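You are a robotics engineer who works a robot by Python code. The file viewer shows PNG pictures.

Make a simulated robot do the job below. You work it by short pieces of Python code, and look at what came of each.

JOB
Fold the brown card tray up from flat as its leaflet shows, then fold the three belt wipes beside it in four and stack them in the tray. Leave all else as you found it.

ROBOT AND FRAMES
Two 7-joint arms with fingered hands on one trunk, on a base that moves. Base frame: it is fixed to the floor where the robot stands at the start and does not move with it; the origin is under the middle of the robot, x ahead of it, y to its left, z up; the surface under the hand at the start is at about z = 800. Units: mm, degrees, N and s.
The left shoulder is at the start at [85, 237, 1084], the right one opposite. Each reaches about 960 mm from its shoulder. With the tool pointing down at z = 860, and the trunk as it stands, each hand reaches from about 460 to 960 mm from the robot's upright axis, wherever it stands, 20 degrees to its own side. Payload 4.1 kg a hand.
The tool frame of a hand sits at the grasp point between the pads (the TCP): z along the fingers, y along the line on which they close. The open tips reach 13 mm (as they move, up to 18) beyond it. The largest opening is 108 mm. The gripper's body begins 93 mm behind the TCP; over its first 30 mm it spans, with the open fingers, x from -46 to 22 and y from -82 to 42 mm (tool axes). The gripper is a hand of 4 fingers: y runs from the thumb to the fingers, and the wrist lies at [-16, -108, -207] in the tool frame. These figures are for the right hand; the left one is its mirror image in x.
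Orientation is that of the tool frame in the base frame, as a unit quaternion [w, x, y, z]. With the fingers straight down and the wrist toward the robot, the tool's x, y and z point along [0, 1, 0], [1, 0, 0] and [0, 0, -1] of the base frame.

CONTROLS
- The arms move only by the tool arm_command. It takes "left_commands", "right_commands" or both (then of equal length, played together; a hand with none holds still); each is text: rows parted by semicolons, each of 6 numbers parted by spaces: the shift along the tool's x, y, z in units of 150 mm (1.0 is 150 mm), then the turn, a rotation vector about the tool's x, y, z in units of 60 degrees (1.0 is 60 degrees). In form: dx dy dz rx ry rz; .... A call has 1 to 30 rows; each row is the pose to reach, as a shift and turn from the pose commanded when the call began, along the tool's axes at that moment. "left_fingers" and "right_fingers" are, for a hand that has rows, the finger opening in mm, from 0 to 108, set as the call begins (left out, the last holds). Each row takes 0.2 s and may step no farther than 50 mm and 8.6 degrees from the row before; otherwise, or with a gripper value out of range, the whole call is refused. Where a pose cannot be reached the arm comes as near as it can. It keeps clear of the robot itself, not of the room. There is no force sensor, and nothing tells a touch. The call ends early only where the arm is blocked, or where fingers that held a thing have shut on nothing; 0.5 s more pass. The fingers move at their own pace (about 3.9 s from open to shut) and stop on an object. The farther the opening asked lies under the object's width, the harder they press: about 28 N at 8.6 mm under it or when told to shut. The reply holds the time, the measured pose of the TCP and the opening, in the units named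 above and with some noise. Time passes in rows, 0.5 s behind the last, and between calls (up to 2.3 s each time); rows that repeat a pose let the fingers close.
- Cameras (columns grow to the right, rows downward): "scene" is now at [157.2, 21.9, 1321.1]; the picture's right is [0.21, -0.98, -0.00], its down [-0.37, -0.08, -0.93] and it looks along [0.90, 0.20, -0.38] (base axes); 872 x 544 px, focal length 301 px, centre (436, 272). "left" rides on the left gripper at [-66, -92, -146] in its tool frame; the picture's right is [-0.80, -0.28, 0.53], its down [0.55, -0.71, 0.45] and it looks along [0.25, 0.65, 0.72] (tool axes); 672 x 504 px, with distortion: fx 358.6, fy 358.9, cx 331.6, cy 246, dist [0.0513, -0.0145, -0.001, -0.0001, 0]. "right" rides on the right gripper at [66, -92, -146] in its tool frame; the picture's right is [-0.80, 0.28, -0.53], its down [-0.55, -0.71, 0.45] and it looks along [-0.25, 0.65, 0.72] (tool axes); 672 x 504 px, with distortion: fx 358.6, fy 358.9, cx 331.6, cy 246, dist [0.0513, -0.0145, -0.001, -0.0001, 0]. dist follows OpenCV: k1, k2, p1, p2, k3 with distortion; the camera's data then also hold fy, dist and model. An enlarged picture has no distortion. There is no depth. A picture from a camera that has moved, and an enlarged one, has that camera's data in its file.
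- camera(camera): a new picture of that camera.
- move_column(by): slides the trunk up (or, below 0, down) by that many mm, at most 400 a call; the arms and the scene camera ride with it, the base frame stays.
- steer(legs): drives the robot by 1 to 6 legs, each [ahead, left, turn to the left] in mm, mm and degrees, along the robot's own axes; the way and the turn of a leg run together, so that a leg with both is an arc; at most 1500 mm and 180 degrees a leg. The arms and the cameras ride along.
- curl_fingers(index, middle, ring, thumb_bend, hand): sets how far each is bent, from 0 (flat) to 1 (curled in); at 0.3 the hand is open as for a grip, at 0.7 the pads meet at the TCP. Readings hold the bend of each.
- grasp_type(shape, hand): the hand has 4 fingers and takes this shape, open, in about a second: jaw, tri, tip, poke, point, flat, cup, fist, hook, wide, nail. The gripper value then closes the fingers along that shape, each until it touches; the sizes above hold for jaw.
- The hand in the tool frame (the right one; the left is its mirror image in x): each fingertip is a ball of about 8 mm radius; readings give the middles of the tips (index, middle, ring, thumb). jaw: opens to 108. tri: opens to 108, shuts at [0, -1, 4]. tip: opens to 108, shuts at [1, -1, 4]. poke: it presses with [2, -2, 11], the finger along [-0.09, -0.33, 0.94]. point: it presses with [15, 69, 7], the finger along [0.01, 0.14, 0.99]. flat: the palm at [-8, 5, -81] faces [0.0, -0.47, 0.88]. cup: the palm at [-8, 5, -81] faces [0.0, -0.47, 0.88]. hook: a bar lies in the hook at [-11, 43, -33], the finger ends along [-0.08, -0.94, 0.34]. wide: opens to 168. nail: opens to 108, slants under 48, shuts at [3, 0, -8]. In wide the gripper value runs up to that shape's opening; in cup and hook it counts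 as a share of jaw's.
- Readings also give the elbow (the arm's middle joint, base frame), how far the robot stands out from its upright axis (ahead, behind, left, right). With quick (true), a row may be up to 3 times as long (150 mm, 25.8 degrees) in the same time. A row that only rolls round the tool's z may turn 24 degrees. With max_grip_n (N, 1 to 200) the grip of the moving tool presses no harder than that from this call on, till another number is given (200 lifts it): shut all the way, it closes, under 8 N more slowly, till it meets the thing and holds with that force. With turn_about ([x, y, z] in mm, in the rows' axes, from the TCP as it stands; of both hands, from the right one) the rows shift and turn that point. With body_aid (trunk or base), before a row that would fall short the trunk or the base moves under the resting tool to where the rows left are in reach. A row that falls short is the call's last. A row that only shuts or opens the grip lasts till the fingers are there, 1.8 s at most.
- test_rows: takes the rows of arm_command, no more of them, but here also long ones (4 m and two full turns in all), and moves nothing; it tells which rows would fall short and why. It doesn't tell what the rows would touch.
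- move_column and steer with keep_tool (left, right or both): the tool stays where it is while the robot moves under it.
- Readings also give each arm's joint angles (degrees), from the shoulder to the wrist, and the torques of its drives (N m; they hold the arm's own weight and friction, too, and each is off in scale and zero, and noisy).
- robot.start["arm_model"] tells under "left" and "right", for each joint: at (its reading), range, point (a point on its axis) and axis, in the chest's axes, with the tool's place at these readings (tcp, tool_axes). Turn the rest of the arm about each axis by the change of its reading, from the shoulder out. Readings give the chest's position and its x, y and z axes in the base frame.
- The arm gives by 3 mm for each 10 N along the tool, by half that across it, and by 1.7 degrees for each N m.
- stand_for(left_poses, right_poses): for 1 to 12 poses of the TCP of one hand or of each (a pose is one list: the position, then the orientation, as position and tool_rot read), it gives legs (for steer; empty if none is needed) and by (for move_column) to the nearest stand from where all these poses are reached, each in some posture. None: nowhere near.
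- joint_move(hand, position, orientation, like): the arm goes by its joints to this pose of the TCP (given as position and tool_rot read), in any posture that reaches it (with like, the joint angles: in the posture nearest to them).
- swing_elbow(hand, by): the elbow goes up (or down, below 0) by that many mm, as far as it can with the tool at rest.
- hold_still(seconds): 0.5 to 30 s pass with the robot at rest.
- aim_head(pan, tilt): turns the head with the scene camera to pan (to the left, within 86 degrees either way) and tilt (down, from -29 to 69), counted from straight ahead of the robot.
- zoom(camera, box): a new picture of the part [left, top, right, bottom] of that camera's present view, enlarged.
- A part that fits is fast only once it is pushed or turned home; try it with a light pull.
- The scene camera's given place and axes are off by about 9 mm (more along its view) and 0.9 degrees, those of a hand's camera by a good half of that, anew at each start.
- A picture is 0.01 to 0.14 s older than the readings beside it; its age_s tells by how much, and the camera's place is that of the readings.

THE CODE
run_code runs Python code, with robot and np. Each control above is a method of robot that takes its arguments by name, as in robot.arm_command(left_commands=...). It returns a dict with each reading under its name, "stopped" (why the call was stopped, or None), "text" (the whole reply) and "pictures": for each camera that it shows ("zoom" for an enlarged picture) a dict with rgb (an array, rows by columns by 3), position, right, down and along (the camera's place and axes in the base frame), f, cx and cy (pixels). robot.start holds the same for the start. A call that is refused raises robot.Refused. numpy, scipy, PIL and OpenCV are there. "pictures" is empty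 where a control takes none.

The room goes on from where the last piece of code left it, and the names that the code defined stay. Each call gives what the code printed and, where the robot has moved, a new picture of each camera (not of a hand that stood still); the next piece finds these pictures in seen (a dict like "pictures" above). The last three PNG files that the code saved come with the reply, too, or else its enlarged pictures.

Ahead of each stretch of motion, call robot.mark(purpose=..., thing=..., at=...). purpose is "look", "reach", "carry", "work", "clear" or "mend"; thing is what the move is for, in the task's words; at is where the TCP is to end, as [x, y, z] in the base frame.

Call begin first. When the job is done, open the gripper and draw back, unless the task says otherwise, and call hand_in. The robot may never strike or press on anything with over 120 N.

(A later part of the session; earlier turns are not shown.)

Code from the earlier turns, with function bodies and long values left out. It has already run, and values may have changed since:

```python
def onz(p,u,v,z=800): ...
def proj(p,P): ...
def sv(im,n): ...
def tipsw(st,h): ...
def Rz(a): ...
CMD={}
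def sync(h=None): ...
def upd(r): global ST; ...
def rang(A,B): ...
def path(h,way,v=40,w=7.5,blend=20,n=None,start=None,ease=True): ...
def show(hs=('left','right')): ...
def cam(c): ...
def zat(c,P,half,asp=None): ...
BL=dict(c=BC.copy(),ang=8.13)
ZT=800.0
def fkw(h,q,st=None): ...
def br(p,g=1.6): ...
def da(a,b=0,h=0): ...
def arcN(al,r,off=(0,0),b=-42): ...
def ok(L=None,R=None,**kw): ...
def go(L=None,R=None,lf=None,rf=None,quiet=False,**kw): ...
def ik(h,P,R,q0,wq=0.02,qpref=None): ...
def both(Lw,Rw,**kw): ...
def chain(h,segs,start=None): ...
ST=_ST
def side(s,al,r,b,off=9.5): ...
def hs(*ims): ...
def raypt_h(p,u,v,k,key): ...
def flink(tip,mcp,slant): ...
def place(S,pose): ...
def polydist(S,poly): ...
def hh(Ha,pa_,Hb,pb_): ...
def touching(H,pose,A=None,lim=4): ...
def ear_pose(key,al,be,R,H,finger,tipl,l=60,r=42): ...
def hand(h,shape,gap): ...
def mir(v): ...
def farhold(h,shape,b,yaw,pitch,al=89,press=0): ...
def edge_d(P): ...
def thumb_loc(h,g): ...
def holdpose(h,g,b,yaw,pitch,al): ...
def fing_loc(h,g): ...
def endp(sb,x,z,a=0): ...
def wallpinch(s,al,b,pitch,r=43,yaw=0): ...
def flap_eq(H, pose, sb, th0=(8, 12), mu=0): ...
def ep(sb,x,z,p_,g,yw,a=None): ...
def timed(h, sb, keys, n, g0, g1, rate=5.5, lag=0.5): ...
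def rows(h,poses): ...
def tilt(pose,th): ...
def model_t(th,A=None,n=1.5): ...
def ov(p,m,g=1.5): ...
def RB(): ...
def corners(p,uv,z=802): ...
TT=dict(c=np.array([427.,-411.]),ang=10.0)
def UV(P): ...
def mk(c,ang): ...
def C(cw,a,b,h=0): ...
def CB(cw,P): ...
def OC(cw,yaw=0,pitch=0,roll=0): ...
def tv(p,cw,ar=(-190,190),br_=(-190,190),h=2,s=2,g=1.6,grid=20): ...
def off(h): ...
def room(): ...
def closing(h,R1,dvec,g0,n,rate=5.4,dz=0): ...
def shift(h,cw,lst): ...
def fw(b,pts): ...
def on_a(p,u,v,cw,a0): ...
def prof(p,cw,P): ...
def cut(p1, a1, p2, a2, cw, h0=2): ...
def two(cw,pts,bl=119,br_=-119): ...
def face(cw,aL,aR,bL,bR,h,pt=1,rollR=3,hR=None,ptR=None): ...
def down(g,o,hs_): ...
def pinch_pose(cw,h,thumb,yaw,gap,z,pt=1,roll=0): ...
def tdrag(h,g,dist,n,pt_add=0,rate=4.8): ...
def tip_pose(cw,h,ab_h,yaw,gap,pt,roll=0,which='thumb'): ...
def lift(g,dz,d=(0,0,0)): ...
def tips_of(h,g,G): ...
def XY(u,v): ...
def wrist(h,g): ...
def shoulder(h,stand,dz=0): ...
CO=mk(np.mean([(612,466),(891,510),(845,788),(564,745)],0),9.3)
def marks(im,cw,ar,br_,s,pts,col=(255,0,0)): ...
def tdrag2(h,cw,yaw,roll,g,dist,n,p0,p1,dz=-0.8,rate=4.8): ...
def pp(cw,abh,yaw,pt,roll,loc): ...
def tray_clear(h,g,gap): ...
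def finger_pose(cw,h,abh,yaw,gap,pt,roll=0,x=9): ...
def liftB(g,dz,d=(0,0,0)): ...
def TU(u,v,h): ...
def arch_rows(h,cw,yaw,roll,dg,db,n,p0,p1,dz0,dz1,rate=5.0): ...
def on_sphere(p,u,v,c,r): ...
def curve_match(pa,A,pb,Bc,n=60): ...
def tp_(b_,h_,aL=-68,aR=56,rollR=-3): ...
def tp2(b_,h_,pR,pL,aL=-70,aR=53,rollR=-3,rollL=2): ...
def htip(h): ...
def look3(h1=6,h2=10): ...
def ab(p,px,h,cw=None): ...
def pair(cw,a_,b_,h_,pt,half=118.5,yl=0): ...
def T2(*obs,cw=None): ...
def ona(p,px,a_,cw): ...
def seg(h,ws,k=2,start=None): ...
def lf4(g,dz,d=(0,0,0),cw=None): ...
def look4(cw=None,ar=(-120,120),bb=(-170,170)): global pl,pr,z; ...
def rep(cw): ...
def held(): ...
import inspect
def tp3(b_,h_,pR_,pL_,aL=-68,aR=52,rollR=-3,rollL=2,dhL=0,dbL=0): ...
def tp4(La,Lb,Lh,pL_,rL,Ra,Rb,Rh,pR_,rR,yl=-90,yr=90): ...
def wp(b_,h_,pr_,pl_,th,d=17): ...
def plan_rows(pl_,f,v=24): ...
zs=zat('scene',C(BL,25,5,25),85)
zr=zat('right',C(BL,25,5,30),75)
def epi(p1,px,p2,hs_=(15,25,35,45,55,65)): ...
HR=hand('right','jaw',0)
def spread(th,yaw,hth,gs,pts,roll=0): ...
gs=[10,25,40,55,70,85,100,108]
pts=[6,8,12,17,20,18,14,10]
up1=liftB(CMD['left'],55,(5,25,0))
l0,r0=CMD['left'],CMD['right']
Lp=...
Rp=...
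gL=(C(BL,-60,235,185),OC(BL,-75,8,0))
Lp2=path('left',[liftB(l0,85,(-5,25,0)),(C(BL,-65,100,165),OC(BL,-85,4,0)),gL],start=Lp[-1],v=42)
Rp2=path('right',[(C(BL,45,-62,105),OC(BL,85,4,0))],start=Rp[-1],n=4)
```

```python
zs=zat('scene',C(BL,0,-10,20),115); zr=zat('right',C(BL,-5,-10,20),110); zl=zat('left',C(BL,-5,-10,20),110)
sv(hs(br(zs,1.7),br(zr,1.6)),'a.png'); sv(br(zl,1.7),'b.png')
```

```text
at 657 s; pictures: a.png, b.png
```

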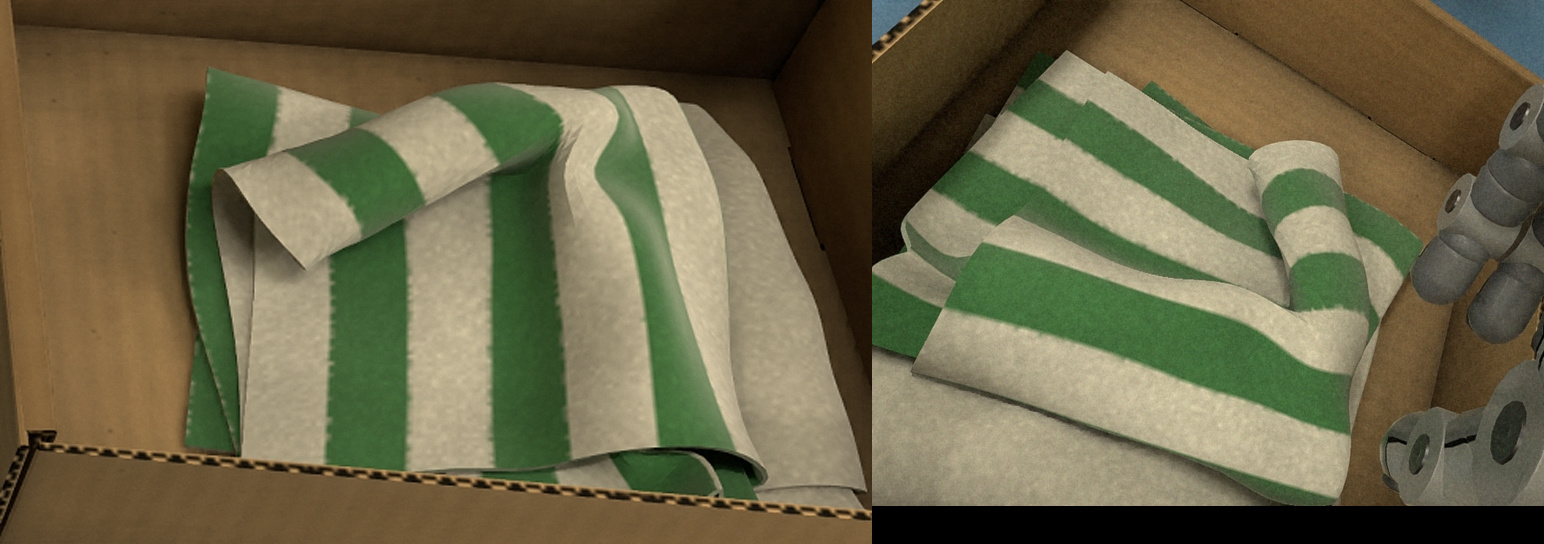

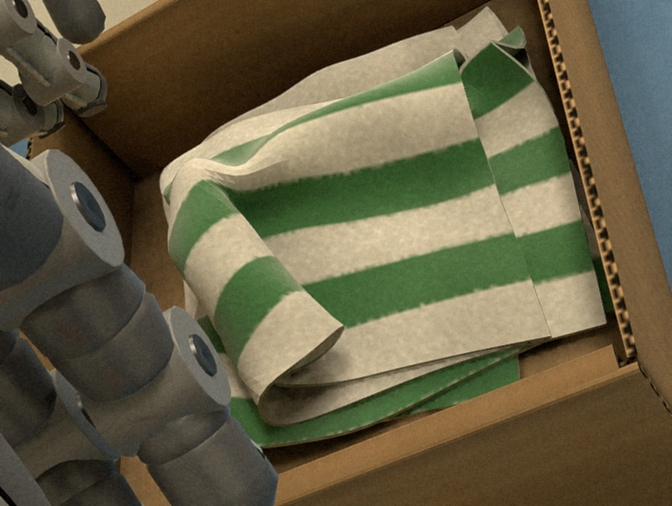

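```python
print('crease end',T2((zs,305,269),(zl,343,326),cw=BL))
print('crease 120',T2((zs,363,239),(zl,303,291),cw=BL),'crease 100',T2((zs,426,205),(zl,273,257),cw=BL))
print('arch far/top',T2((zs,221,170),(zl,259,402),cw=BL))
print('top near-left corner',T2((zl,552,336),(zr,1106-872,72),cw=BL),'lower',T2((zl,606,324),(zr,1067-872,50),cw=BL))
print('top near 120',T2((zl,526,280),(zr,1089-872,100),cw=BL),'100',T2((zl,513,235),(zr,1062-872,133),cw=BL))
print('bottom corner',T2((zs,208,68),(zr,1423-872,243),cw=BL), 'bottom near-left top layer',T2((zs,186,445),(zl,519,378),cw=BL))
print('top edge 40',T2((zs,657,447),(zr,985-872,241),(zl,463,80),cw=BL),'20',T2((zs,730,446),(zr,946-872,305),cw=BL))
```

```text
crease end ([-7.1, 28.4, 27.1], [0.1, 0.1])
crease 120 ([1.8, 13.2, 32.1], [1.2, 1.2]) crease 100 ([9.5, -2.2, 37.5], [0.5, 0.5])
arch far/top ([22.0, 46.9, 30.2], [0.2, 0.2])
top near-left corner ([-63.6, 47.5, 8.3], [0.2, 0.2]) lower ([-78.6, 49.2, 6.2], [0.2, 0.2])
top near 120 ([-61.4, 27.9, 13.7], [0.2, 0.2]) 100 ([-61.3, 9.4, 15.0], [0.7, 0.7])
bottom corner ([68.3, 41.8, 20.6], [0.5, 0.5]) bottom near-left top layer ([-52.8, 59.5, 9.6], [0.6, 0.6])
top edge 40 ([-59.4, -47.2, 32.4], [0.1, 0.8, 0.9]) 20 ([-56.7, -66.2, 30.7], [0.6, 0.6])
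at 657 s; pictures: none, as the robot has not moved
```

```python
def spreadR(th,yaw,g0,prof,rate=5.2,roll=0,hth=20.5,g1=108):
    n=int(np.ceil((g1-g0)/rate+0.3)); out=[];gs=[]
    for i in range(0,n+1):
        g=min(g1,g0+max(0,i-0.3)*rate); sp=g+15.4
        hf=np.interp(sp,*zip(*prof)); pt=np.degrees(np.arcsin((hf-hth+1.5)/sp))
        out.append(tip_pose(BL,'right',(th[0],th[1],hth),yaw,g,pt,roll)); gs.append(g)
    return out,gs
prof=[(30,25),(46,25),(60,31),(75,43),(90,50),(105,46),(116,36),(123.4,28)]
S,gs=spreadR((-50,-3),28,16,prof)
print([CB(BL,tips_of('right',s,g)[:3]).round().tolist() for g,s in list(zip(gs,S))[::3]])
print([min(v for k,v in tray_clear('right',s,g).items() if k!='floor') for g,s in zip(gs,S)])
ap=path('right',[liftB(S[0],62,(8,-8,0)),liftB(S[0],22)],v=35)
print(len(ap),ok(None,ap+[S[0]]+S[1:]))
print([min(v for k,v in tray_clear('right',s,24).items()) for s in ap], min(hh(hand('left','jaw',32),CMD['left'],hand('right','jaw',g),s) for g,s in zip(gs,S)))
```

```text
[[[-27.0, 20.0, 25.0], [-18.0, 3.0, 25.0], [-10.0, -13.0, 28.0]], [[-15.0, 27.0, 25.0], [-6.0, 11.0, 25.0], [2.0, -6.0, 28.0]], [[-2.0, 35.0, 32.0], [6.0, 19.0, 32.0], [14.0, 2.0, 35.0]], [[8.0, 43.0, 44.0], [17.0, 26.0, 44.0], [25.0, 9.0, 47.0]], [[21.0, 50.0, 49.0], [30.0, 34.0, 49.0], [37.0, 17.0, 53.0]], [[36.0, 60.0, 43.0], [45.0, 43.0, 43.0], [53.0, 27.0, 47.0]], [[51.0, 69.0, 28.0], [60.0, 53.0, 28.0], [68.0, 37.0, 31.0]]]
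[13, 15, 17, 19, 19, 19, 19, 18, 17, 16, 17, 18, 20, 23, 26, 29, 28, 24, 19]
10 (True, ['every row is in reach'])
[38, 42, 46, 52, 56, 62, 58, 47, 29, 20] 136.15398821973662
at 657 s; pictures: scene
```

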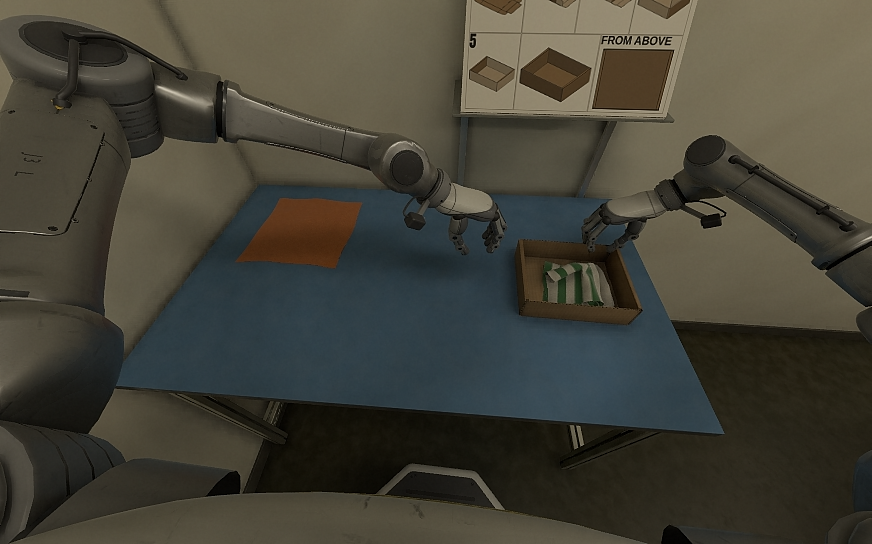

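```python
S,gs=spreadR((-50,-9),25,16,prof)
ap=path('right',[liftB(S[0],62,(8,-8,0)),liftB(S[0],14)],v=35)
robot.mark(purpose='mend',thing='green belt wipe',at=list(S[0][0].round(0)))
go(R=ap,rf=16,quiet=True,max_grip_n=200)
ref=dict(ST); o=off('right')
go(R=[(liftB(S[0],d)[0]-o,S[0][1]) for d in (7,2,0)],quiet=True)
rep(BL)
zs=zat('scene',C(BL,0,0,25),115); zl=zat('left',C(BL,-5,0,25),100); sv(hs(br(zs,1.7),br(zl,1.7)),'a.png')
```

```text
TEXT: ["right joints allow a turn about the tool's z of: [90.0, -30.0]"]
TEXT: ["right joints allow a turn about the tool's z of: [120.0, -30.0]"]
left [0.1 0.9 1. ] [-0.9  0.9 -0.1] 34.0 [[-63.5, 210.3, 185.1], [-44.5, 215.2, 184.0], [-28.6, 220.6, 188.7], [-64.8, 259.1, 179.4]]
right [ 0.6 -0.7  2.5] [ 2.  -0.8  0.7] 17.0 [[-26.2, 12.2, 26.0], [-18.3, -5.9, 25.3], [-10.8, -19.4, 30.1], [-49.8, -9.0, 19.9]]
at 662 s; pictures: scene, right, a.png
```

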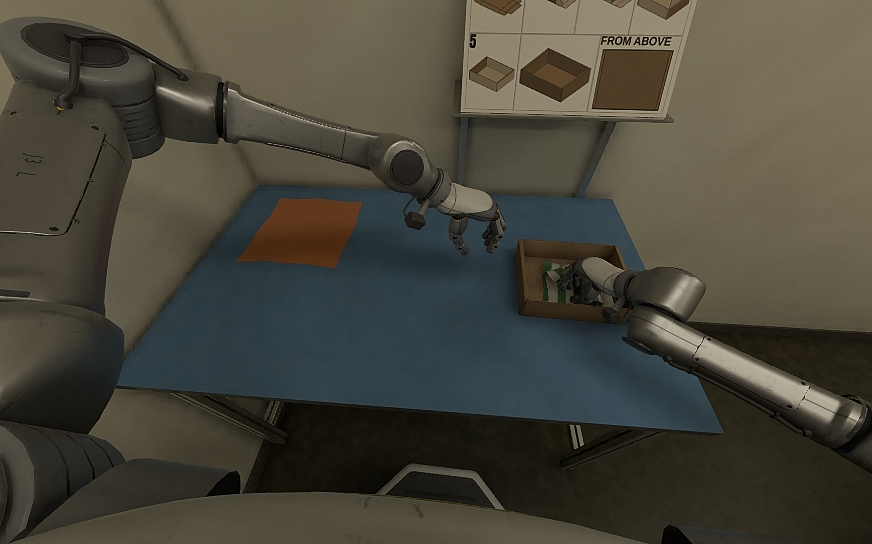

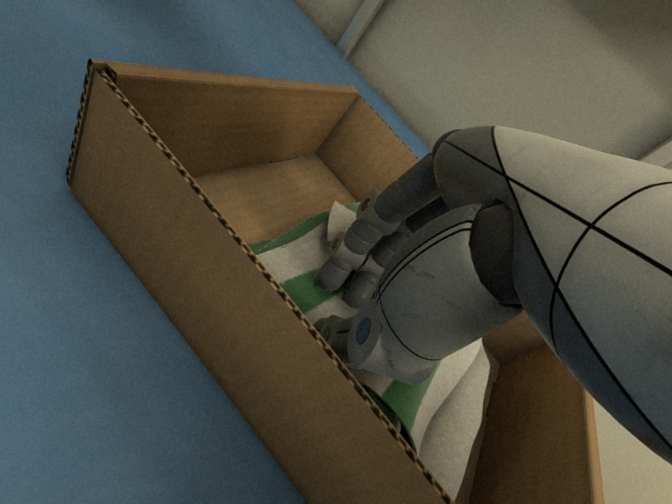

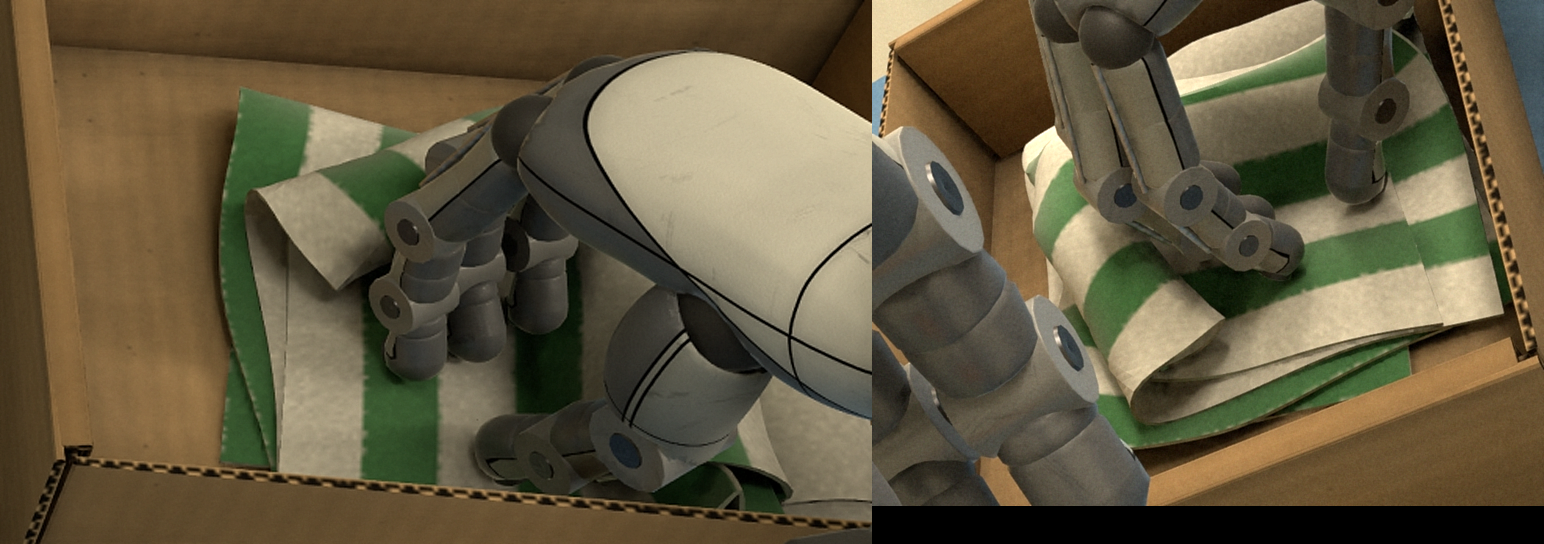

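```python
prof=[(30,24),(45,23),(58,33),(72,48),(88,57),(105,52),(116,40),(123.4,27)]
S,gs=spreadR((-51,-9),25,17,prof,hth=19,g1=74)
print([min(v for k,v in tray_clear('right',s,g).items() if k!='floor') for g,s in zip(gs,S)],[round(rang(a[1],b[1]),1) for a,b in zip(S[:-1],S[1:])])
robot.mark(purpose='mend',thing='green belt wipe',at=list(S[-1][0].round(0)))
go(R=S[1:],rf=74,quiet=True)
rep(BL)
zs=zat('scene',C(BL,0,0,25),115); zl=zat('left',C(BL,-5,0,25),100); sv(hs(br(zs,1.7),br(zl,1.7)),'a.png')
```

```text
[10, 13, 16, 17, 15, 13, 11, 9, 7, 8, 9, 10, 11] [np.float64(1.5), np.float64(1.7), np.float64(0.2), np.float64(3.7), np.float64(3.0), np.float64(3.7), np.float64(3.6), np.float64(2.9), np.float64(0.6), np.float64(0.5), np.float64(0.4), np.float64(0.7)]
TEXT: ["right joints allow a turn about the tool's z of: [130.0, -300.0]"]
left [ 0.5  0.3 -0.2] [-0.9  1.5 -0.4] 34.0 [[-63.4, 210.9, 184.8], [-44.4, 215.8, 183.7], [-28.5, 221.2, 188.4], [-64.7, 259.7, 179.1]]
right [4.3 1.4 1.5] [ 1.5 -0.1  1. ] 75.0 [[17.5, 37.6, 58.1], [25.7, 21.5, 58.0], [32.9, 3.8, 61.4], [-50.8, -10.5, 18.4]]
at 664 s; pictures: scene, right, a.png
```

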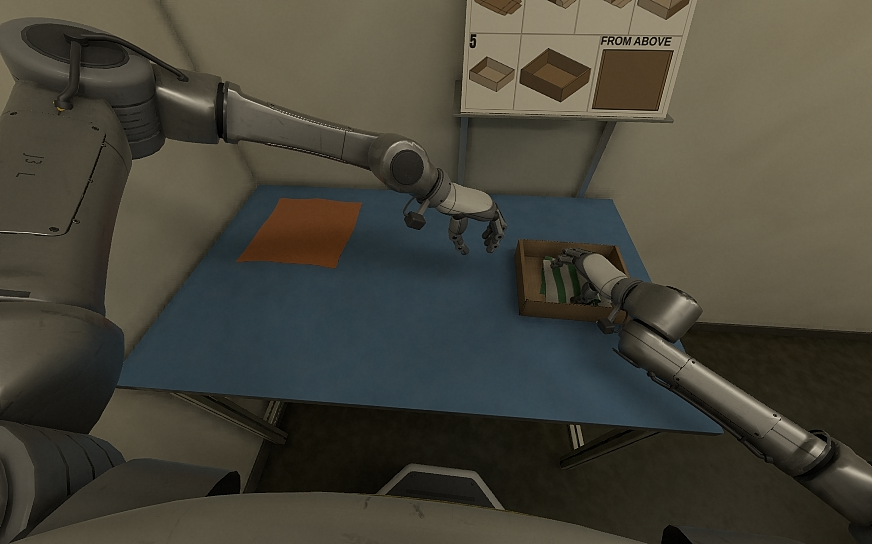

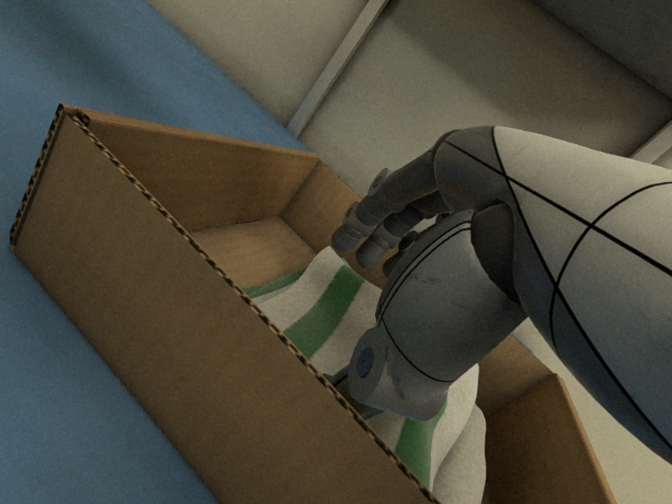

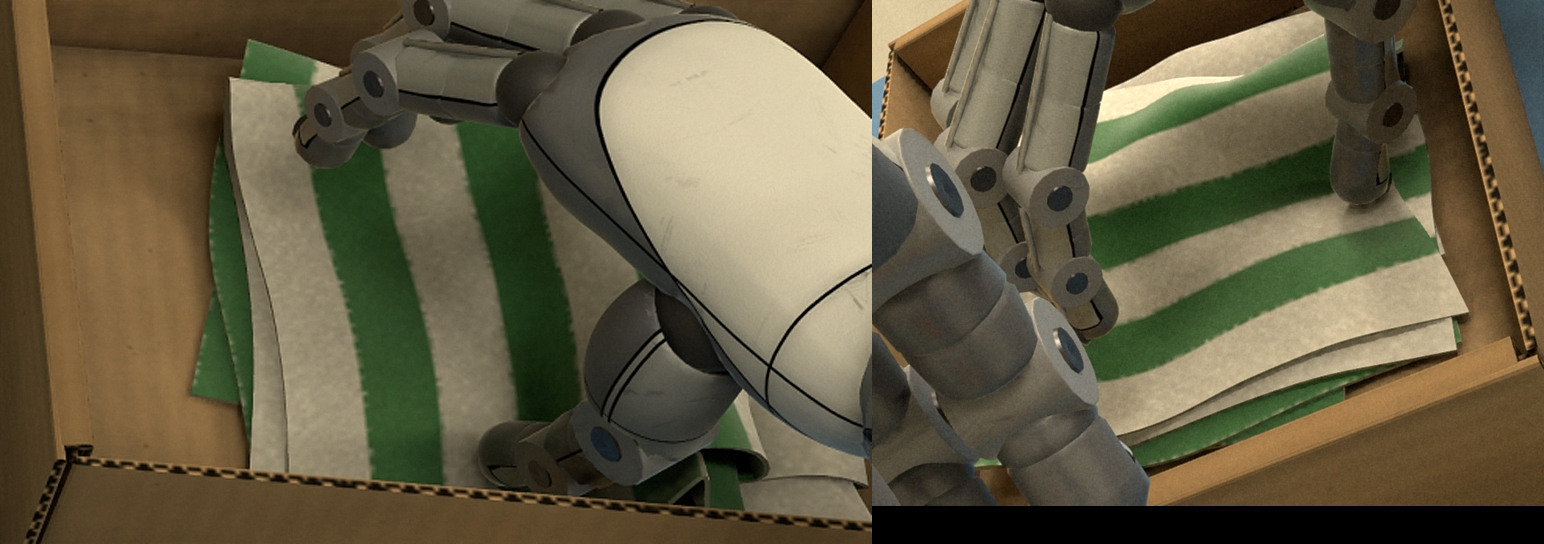

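```python
r0=CMD['right']
gR=(C(BL,-25,-50,150),OC(BL,35,14,0))
pth=path('right',[liftB(r0,25,(4,0,0)),liftB(r0,70,(2,-12,0)),gR],v=35)
print([min(v for k,v in tray_clear('right',s,75).items() if k!='floor') for s in pth])
robot.mark(purpose='clear',thing='green belt wipe',at=list(gR[0].round(0)))
go(R=pth,quiet=True)
zs=zat('scene',C(BL,0,-10,20),125); zr=zat('right',C(BL,-5,-10,20),125); zl=zat('left',C(BL,-5,-10,20),115)
sv(hs(br(zs,1.7),br(zr,1.6)),'a.png'); sv(hs(br(zl,1.7),tv(zl,BL,(-110,110),(-125,115),h=16,s=2.4,g=1.6)),'b.png')
```

```text
[20, 32, 41, 51, 64, 69]
TEXT: ["right joints allow a turn about the tool's z of: [140.0, -10.0]"]
at 666 s; pictures: scene, right, a.png, b.png
```

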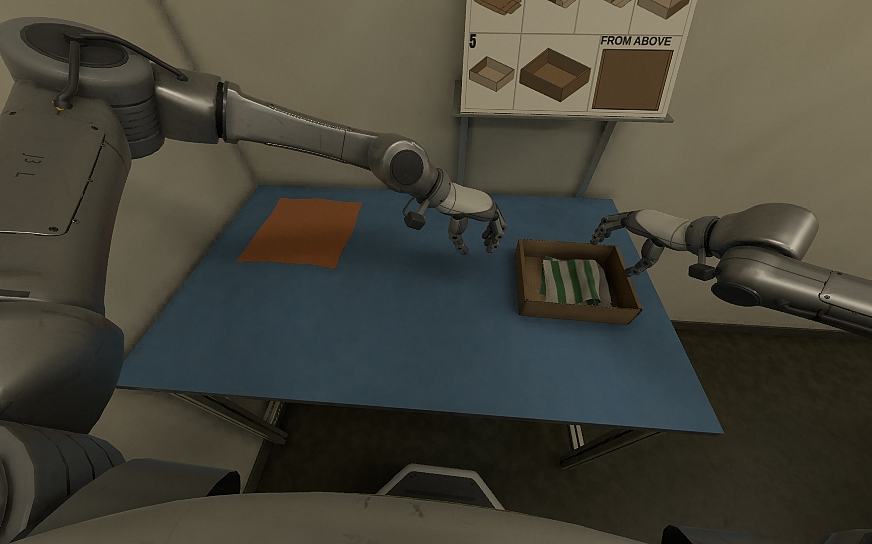

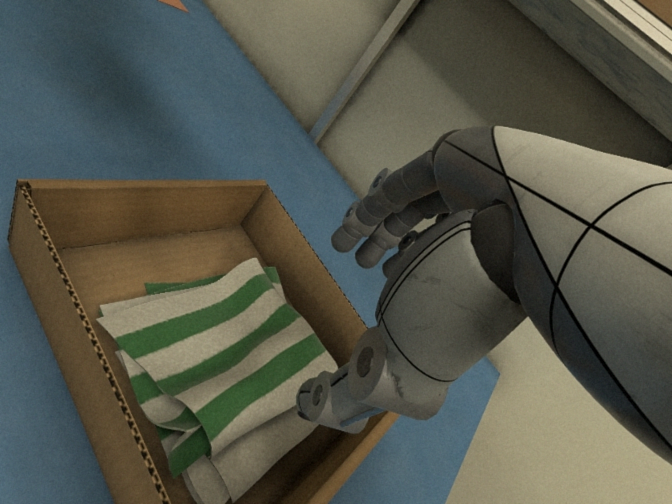

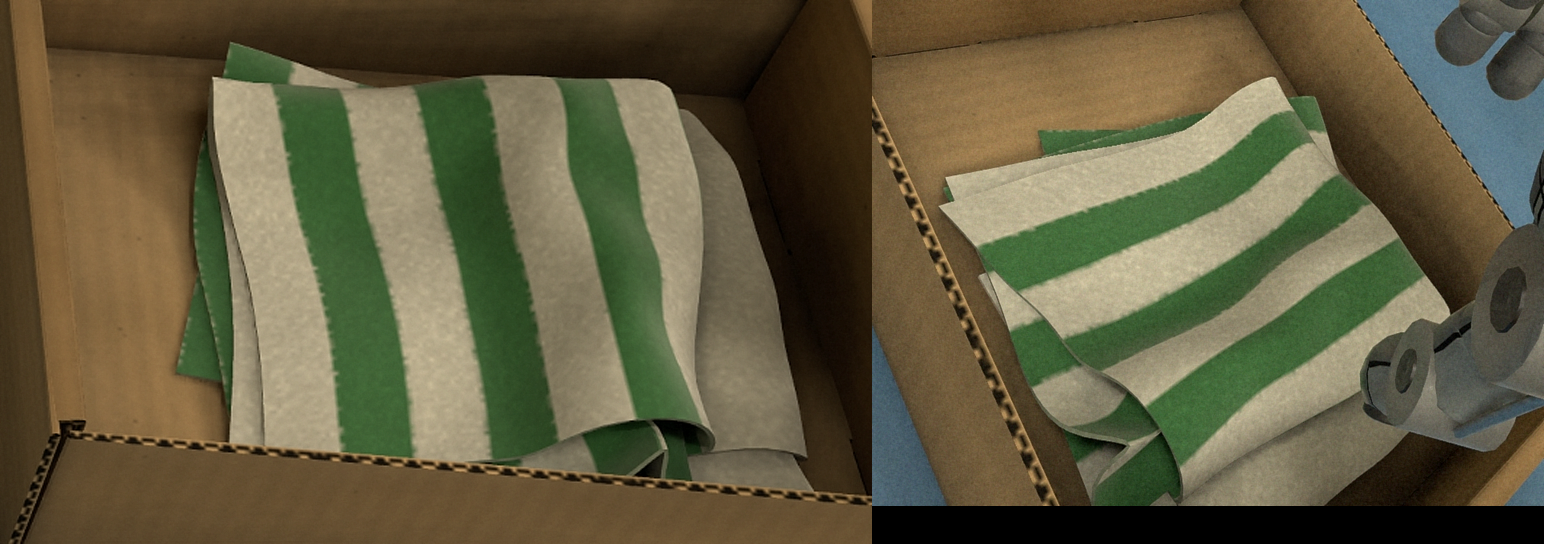

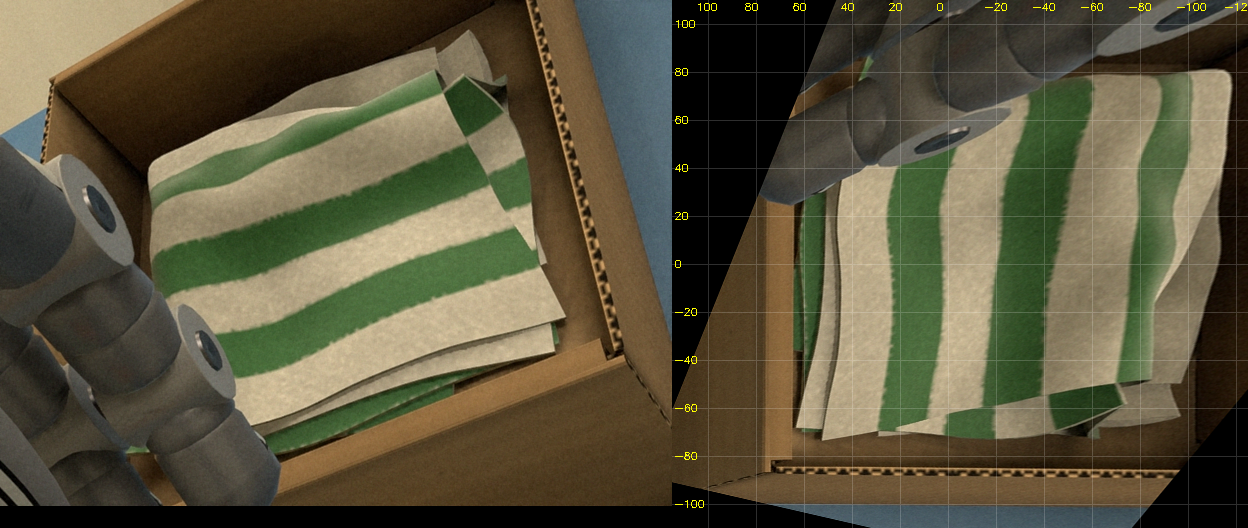

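```python
print('far-left top',T2((zs,214,77),(zr,1275-872,77),cw=BL),'bottom',T2((zs,231,42),(zr,1316-872,97),cw=BL))
print('near-left 1',T2((zl,565,317),(zr,939-872,205),cw=BL),'2',T2((zl,556,352),(zr,946-872,177),cw=BL),'4',T2((zs,176,374),(zr,1039-872,130),cw=BL))
for s_,r_ in [((272,84),(1295,112)),((344,90),(1314,142)),((416,87),(1339,174)),((484,77),(1370,203)),((556,78),(1400,237)),((618,79),(1425,275))]:
    print(T2((zs,*s_),(zr,r_[0]-872,r_[1]),cw=BL))
print('white corner',T2((zs,807,458),(zl,435,47),cw=BL))
zo=zat('scene',C(CO,0,0,0),230); sv(hs(br(zo,1.6),tv(zo,CO,(-170,170),(-170,170),h=1,s=1.6,g=1.6)),'a.png')
print(CO,UV(np.array([[*CO['c'],800]])),{k:ST[k] for k in ST if k.startswith(('robot','trunk','chest','head'))})
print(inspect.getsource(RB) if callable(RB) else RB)
```

```text
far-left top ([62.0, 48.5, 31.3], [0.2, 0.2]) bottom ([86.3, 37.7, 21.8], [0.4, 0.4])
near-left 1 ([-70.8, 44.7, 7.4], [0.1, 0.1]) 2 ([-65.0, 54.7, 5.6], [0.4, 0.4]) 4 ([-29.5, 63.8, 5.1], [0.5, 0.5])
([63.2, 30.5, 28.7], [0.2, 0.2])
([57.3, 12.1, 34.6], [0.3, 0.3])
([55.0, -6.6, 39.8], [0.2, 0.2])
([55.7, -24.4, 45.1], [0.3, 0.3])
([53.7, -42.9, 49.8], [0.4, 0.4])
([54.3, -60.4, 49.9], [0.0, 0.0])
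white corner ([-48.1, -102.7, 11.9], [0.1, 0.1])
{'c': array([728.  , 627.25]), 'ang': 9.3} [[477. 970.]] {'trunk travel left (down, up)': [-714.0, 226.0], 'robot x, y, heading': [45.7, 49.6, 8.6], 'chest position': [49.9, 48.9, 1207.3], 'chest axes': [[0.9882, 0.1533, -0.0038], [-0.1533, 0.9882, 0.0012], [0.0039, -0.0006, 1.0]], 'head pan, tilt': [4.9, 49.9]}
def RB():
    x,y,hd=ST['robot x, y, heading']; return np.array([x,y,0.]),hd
at 666 s; pictures: a.png
```

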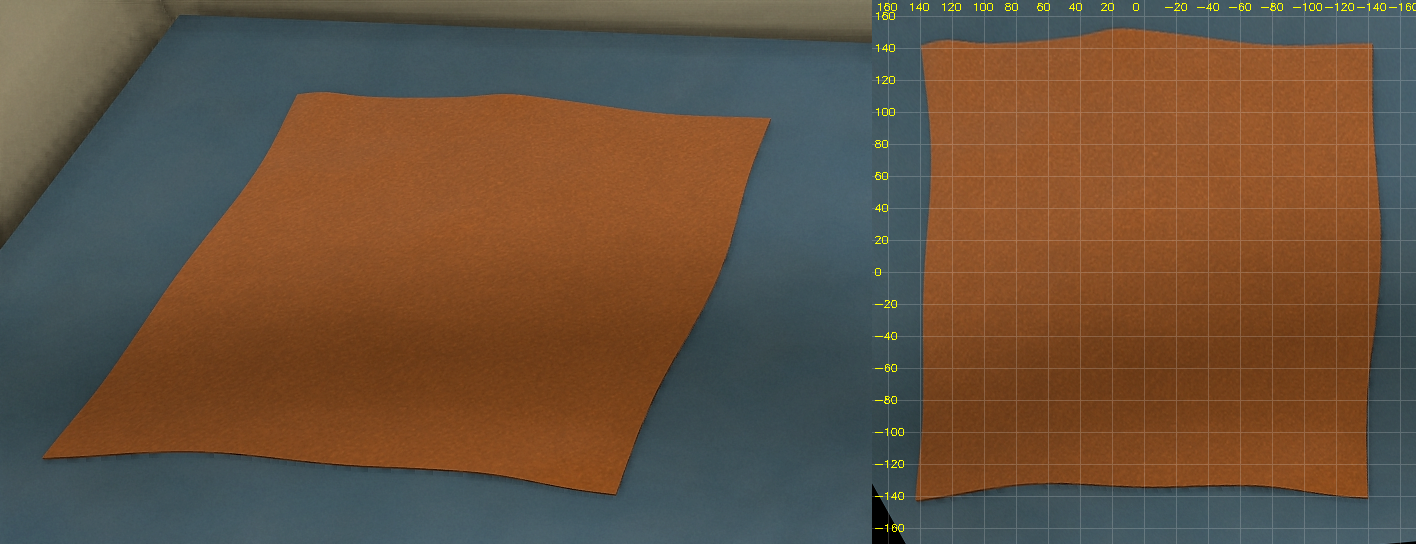

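```python
for yaw,th in [(3,(-42,-50)),(12,(-40,-60)),(22,(-36,-72))]:
    g=tip_pose(BL,'right',(th[0],th[1],24),yaw,75,3,0)
    pth=path('right',[liftB(g,60),g],v=30)
    print(yaw,ok(None,pth),CB(BL,tips_of('right',g,75)).round().tolist(),tray_clear('right',g,75))
```

```text
3 (True, ['every row is in reach']) [[48.0, -31.0, 27.0], [49.0, -50.0, 27.0], [49.0, -68.0, 31.0], [-42.0, -50.0, 24.0]] {'near': 42, 'far': 28, 'left': 121, 'right': 36, 'floor': 15}
12 (True, ['every row is in reach']) [[46.0, -28.0, 27.0], [49.0, -46.0, 27.0], [53.0, -64.0, 31.0], [-40.0, -60.0, 24.0]] {'near': 44, 'far': 25, 'left': 132, 'right': 42, 'floor': 15}
22 (True, ['every row is in reach']) [[43.0, -25.0, 27.0], [50.0, -43.0, 27.0], [56.0, -60.0, 31.0], [-36.0, -72.0, 24.0]] {'near': 47, 'far': 22, 'left': 129, 'right': 32, 'floor': 15}
at 666 s; pictures: scene
```

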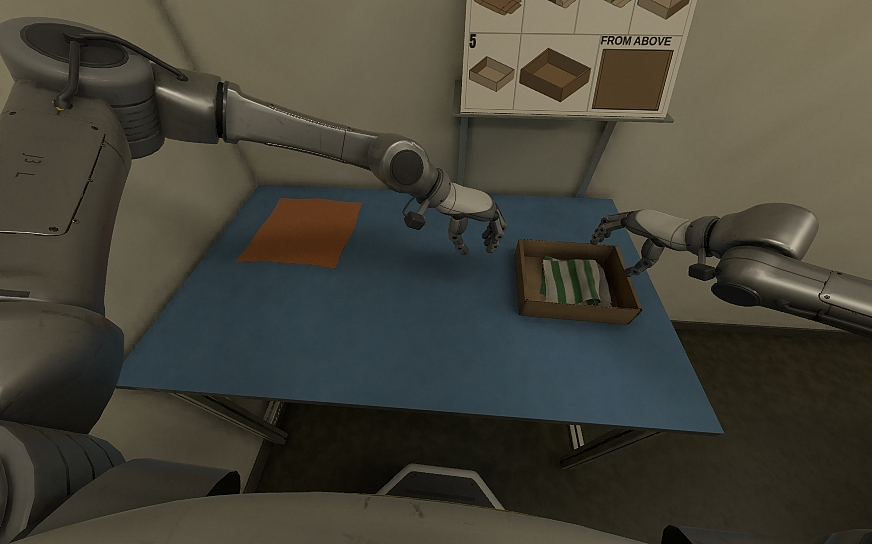

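```python
best=max((-5,5),key=lambda ro:-CB(BL,tips_of('right',tip_pose(BL,'right',(-42,-60,22),10,75,2,ro),75))[2,2])
g=tip_pose(BL,'right',(-42,-60,22),10,75,2,best); print(CB(BL,tips_of('right',g,75)).round().tolist(),tray_clear('right',g,75))
robot.mark(purpose='work',thing='green belt wipe',at=list(g[0].round(0)))
ref=dict(ST)
go(R=path('right',[liftB(g,55),liftB(g,25)],v=32)+[liftB(g,d) for d in (14,6,2,0)],quiet=True)
rep(BL)
zs=zat('scene',C(BL,0,-10,20),125); zl=zat('left',C(BL,-5,-10,20),115); sv(hs(br(zs,1.7),br(zl,1.7)),'a.png')
import linecache
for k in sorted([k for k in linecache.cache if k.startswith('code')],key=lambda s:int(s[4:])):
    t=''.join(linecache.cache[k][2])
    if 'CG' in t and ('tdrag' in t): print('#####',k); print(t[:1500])
```

```text
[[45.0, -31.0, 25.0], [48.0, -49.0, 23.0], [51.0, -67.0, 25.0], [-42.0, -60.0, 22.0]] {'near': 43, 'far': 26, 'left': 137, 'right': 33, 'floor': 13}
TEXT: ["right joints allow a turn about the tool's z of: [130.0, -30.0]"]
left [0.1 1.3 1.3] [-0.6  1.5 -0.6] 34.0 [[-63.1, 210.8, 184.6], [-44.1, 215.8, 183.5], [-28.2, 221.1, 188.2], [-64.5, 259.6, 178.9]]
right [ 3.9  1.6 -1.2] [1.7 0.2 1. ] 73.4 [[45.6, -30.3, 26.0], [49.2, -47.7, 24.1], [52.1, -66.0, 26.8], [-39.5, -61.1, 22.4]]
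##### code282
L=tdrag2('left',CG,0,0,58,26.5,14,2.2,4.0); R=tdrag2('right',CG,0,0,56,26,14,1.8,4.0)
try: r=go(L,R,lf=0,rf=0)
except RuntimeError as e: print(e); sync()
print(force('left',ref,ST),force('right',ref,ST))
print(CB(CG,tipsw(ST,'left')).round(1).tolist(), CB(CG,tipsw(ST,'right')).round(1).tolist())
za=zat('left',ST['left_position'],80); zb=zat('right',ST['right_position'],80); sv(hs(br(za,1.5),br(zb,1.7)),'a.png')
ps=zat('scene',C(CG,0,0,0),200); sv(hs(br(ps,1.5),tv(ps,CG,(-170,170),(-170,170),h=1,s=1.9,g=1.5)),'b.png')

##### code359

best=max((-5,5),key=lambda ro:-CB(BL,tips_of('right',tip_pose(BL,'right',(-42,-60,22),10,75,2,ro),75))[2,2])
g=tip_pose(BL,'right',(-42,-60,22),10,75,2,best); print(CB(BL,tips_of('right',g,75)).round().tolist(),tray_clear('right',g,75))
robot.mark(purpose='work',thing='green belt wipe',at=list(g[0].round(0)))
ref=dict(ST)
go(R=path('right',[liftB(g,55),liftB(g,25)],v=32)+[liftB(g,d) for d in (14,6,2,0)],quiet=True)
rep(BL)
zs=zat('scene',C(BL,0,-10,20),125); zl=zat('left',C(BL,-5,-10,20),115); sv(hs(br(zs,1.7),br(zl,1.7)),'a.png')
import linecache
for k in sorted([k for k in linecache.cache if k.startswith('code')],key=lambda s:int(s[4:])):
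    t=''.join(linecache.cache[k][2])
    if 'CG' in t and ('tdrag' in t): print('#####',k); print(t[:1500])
at 668 s; pictures: scene, right, a.png
```

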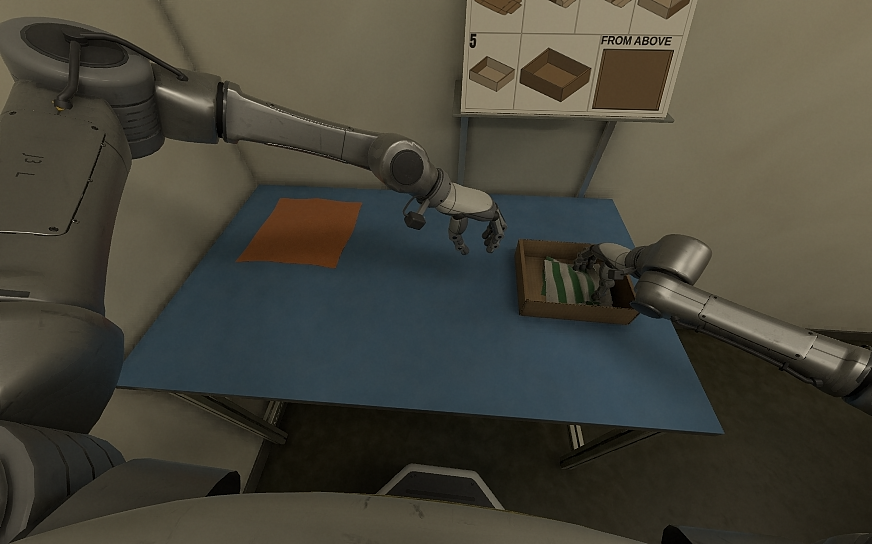

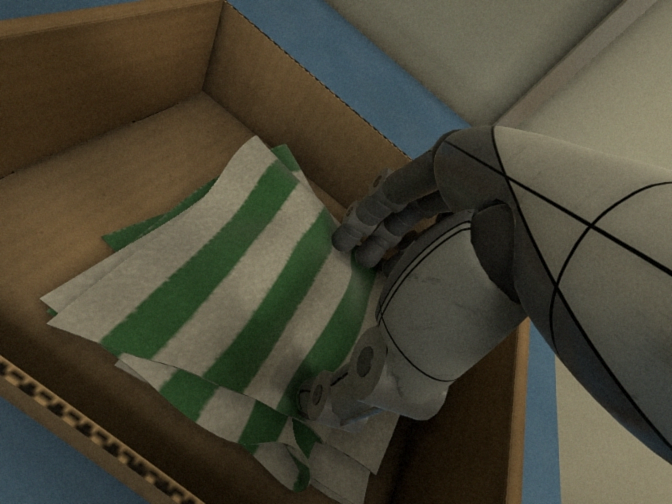

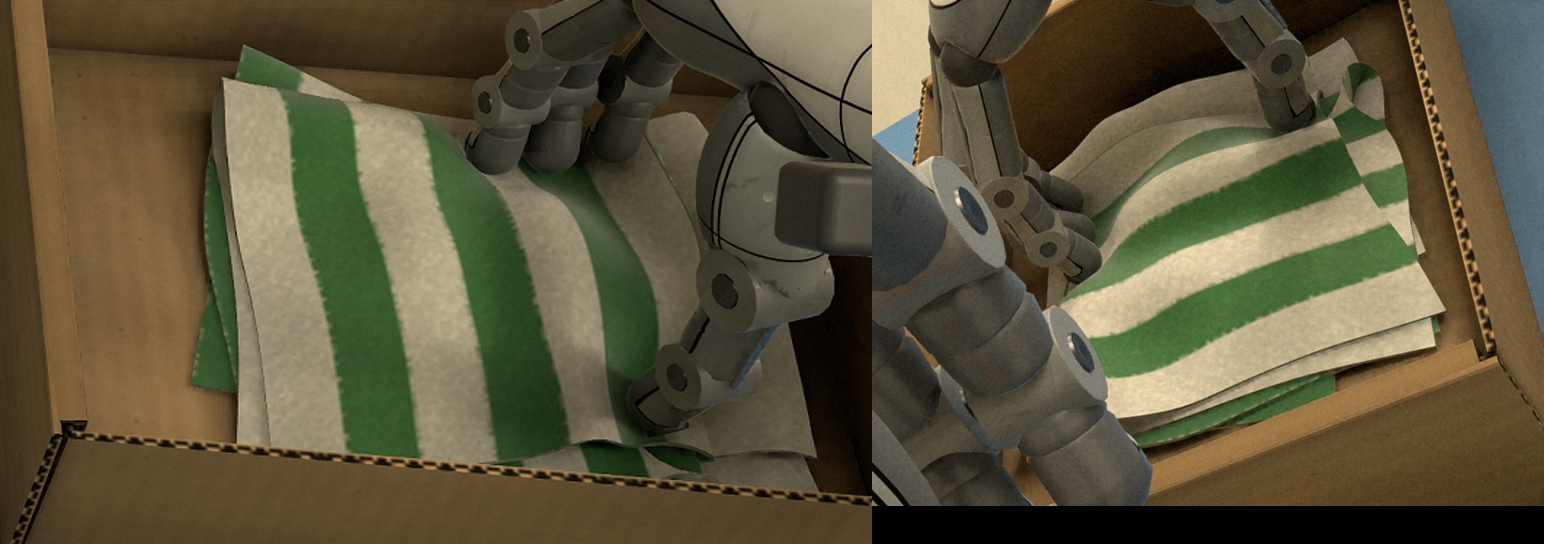

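```python
Snew=XY(-265,645); hnew=23.5
P0b,h0b=RB()
def pre(g):  # pose now that rides to g with the planned drive
    Rr=Rz(h0b-hnew); return (P0b+Rr@(g[0]-Snew),Rr@g[1])
hL=(C(CO,-70,119,100),OC(CO,0,4,0)); hR=(C(CO,-70,-119,100),OC(CO,0,4,0))
aL_,aR_=pre(hL),pre(hR); print(UV(aL_[0]),UV(aR_[0]))
gLo=(C(CO,-4,118,11),OC(CO,0,1.3,0)); gRo=(C(CO,-4,-119,11),OC(CO,0,1.6,0)); gLe=(C(CO,24,118,10),OC(CO,0,3,0)); gRe=(C(CO,24,-119,10),OC(CO,0,3,0))
print('after drive:',ok([aL_,pre(gLo),pre(gLe)],[aR_,pre(gRo),pre(gRe)]))
r0=CMD['right']
Rp=[liftB(r0,-3),liftB(r0,-4),liftB(r0,0)]+path('right',[liftB(r0,45),liftB(r0,92,(5,40,0)),aR_],v=42,blend=35)
Lp=[CMD['left']]*3+path('left',[aL_],v=42,n=len(Rp)-5)
print(len(Lp),len(Rp),ok(Lp,Rp),[min(v for k,v in tray_clear('right',s,75).items() if k!='floor') for s in Rp])
Lq=Lp+[Lp[-1]]*(len(Rp)-len(Lp)); print([round(hh(hand('left','jaw',56),a,hand('right','jaw',75),b)) for a,b in zip(Lq,Rp)])
```

```text
[[470. 777.]] [[406. 548.]]
after drive: (True, ['every row is in reach'])
14 15 (True, ['every row is in reach']) [26, 26, 26, 26, 37, 50, 49, 43, 33, 33, 42, 67, 99, 134, 150]
[174, 174, 174, 194, 225, 242, 238, 232, 217, 189, 160, 133, 107, 71, 50]
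at 668 s; pictures: scene
```

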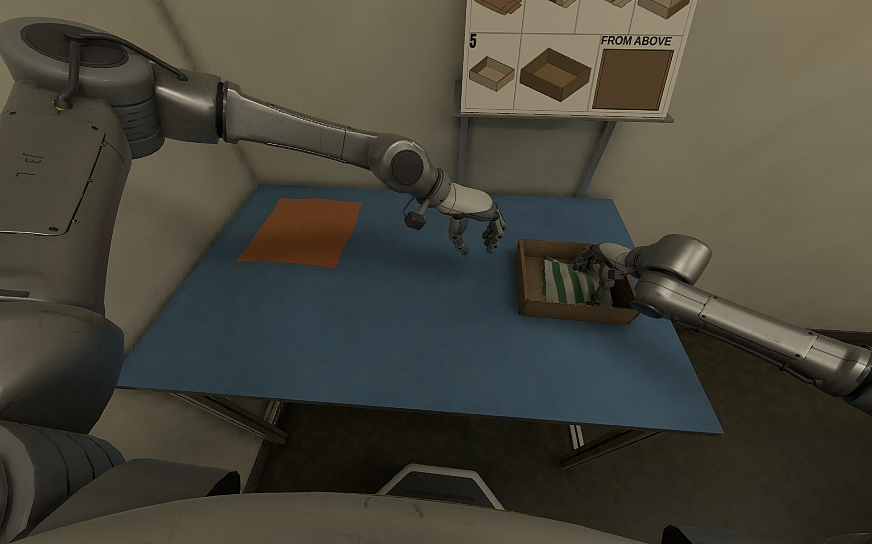

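```python
robot.mark(purpose='work',thing='green belt wipe',at=list(liftB(r0,-4)[0].round(0)))
go(R=[liftB(r0,-3),liftB(r0,-4)],quiet=True); rep(BL)
robot.mark(purpose='reach',thing='orange belt wipe',at=list(aR_[0].round(0)))
Rp=[liftB(r0,8)]+path('right',[liftB(r0,55),liftB(r0,92,(5,40,0)),aR_],v=42,blend=35,start=liftB(r0,8))
Lp=path('left',[aL_],v=42,n=len(Rp)-2)
go(L=Lp,R=Rp,lf=56,quiet=True); room()
zs=zat('scene',C(BL,0,-10,20),125); sv(br(zs,1.7),'a.png')
```

```text
TEXT: ["right joints allow a turn about the tool's z of: [130.0, -30.0]"]
left [-0.1  1.2  0.9] [-0.8  1.7 -0.6] 34.0 [[-63.2, 211.1, 184.7], [-44.3, 216.0, 183.5], [-28.3, 221.4, 188.2], [-64.6, 259.8, 178.8]]
right [4.5 1.8 1. ] [1.9 0.2 2.7] 73.6 [[45.8, -30.3, 23.5], [49.0, -48.6, 22.4], [52.3, -66.0, 24.3], [-39.3, -61.2, 20.3]]
TEXT: ["left joints allow a turn about the tool's z of: [80.0, 0.0]", "right joints allow a turn about the tool's z of: [80.0, -150.0]"]
elbows [[125.0, 932.0], [132.0, 261.0]] 1325.0 1049.0 stands out [830.0, 290.0, 500.0, 320.0]
at 673 s; pictures: scene, right, left, a.png
```

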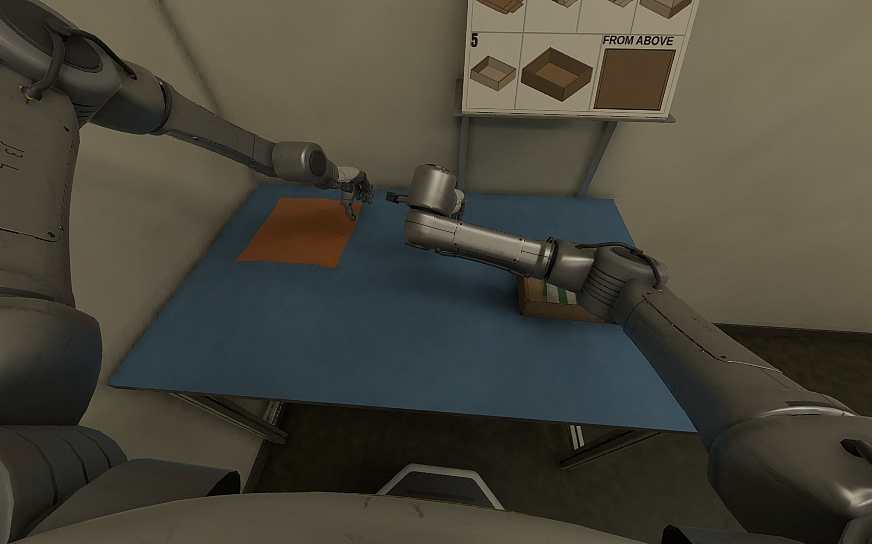

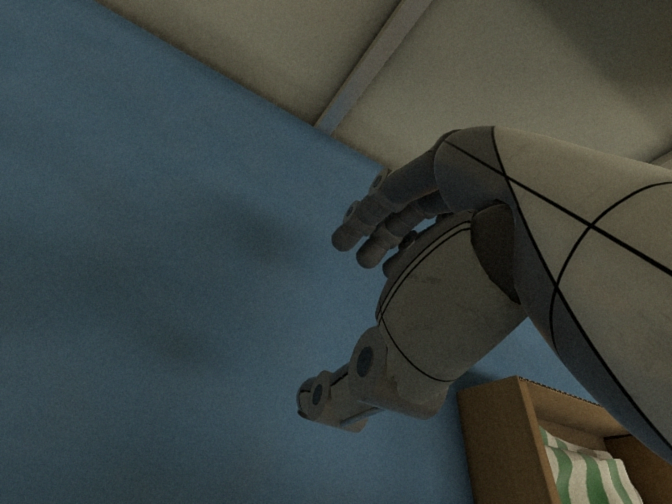

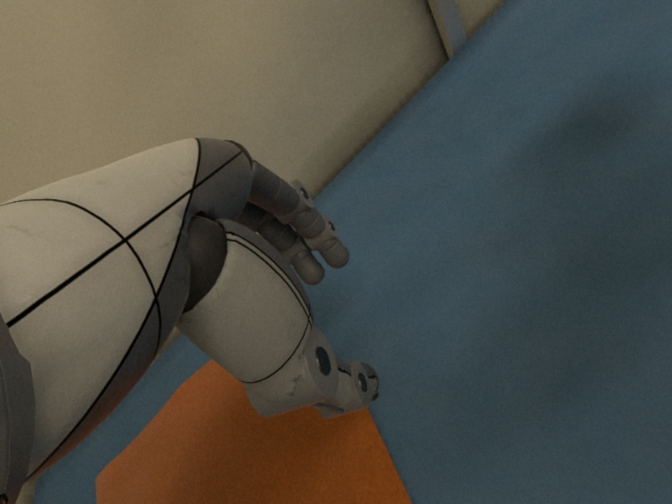

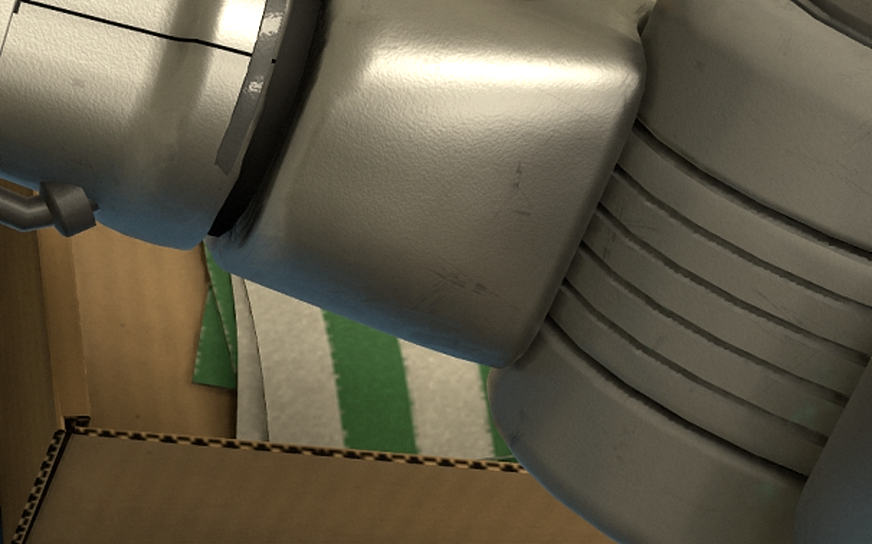

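```python
Snew=XY(-262,612); hnew=23.5
P0b,h0b=RB()
chk=ok([pre(liftB(gLo,20)),pre(gLo),pre(gLe)],[pre(liftB(gRo,20)),pre(gRo),pre(gRe)]); print(chk)
el=Snew+Rz(hnew-h0b)@(np.array(ST['left_elbow'])-P0b); print('elbow after',UV(el))
d=Rz(-h0b)@(Snew-P0b); print(d, TT['ang'])
if chk[0]:
    robot.mark(purpose='reach',thing='orange belt wipe',at=list((Snew+Rz(hnew-h0b)@(CMD['right'][0]-P0b)).round(0)))
    r=upd(robot.steer(legs=[[float(d[0]),float(d[1]),float(hnew-h0b)]])); sync(); print(r['stopped'],UV(RB()[0]),RB()[1]); room()
    print(CB(CO,CMD['left'][0]).round(),CB(CO,CMD['right'][0]).round())
    zo=zat('scene',C(CO,0,0,0),230); sv(hs(br(zo,1.6),tv(zo,CO,(-170,170),(-170,170),h=1,s=1.6,g=1.6)),'a.png')
    pl=cam('left');pr=cam('right'); sv(hs(*[tv(p,CO,(-170,170),(-170,170),h=1,s=2,g=1.6) for p in (pl,pr)]),'b.png')
```

```text
(True, ['every row is in reach'])
elbow after [[  38. 1119.]]
[31.16366991 92.99201904  0.        ] 10.0
None [[-277.  615.]] 23.6
elbows [[26.0, 1123.0], [206.0, 476.0]] 1325.0 1049.0 stands out [830.0, 290.0, 500.0, 320.0]
[[-80.  91. 100.]] [[ -79. -147.  100.]]
at 675 s; pictures: scene, right, left, a.png, b.png
```

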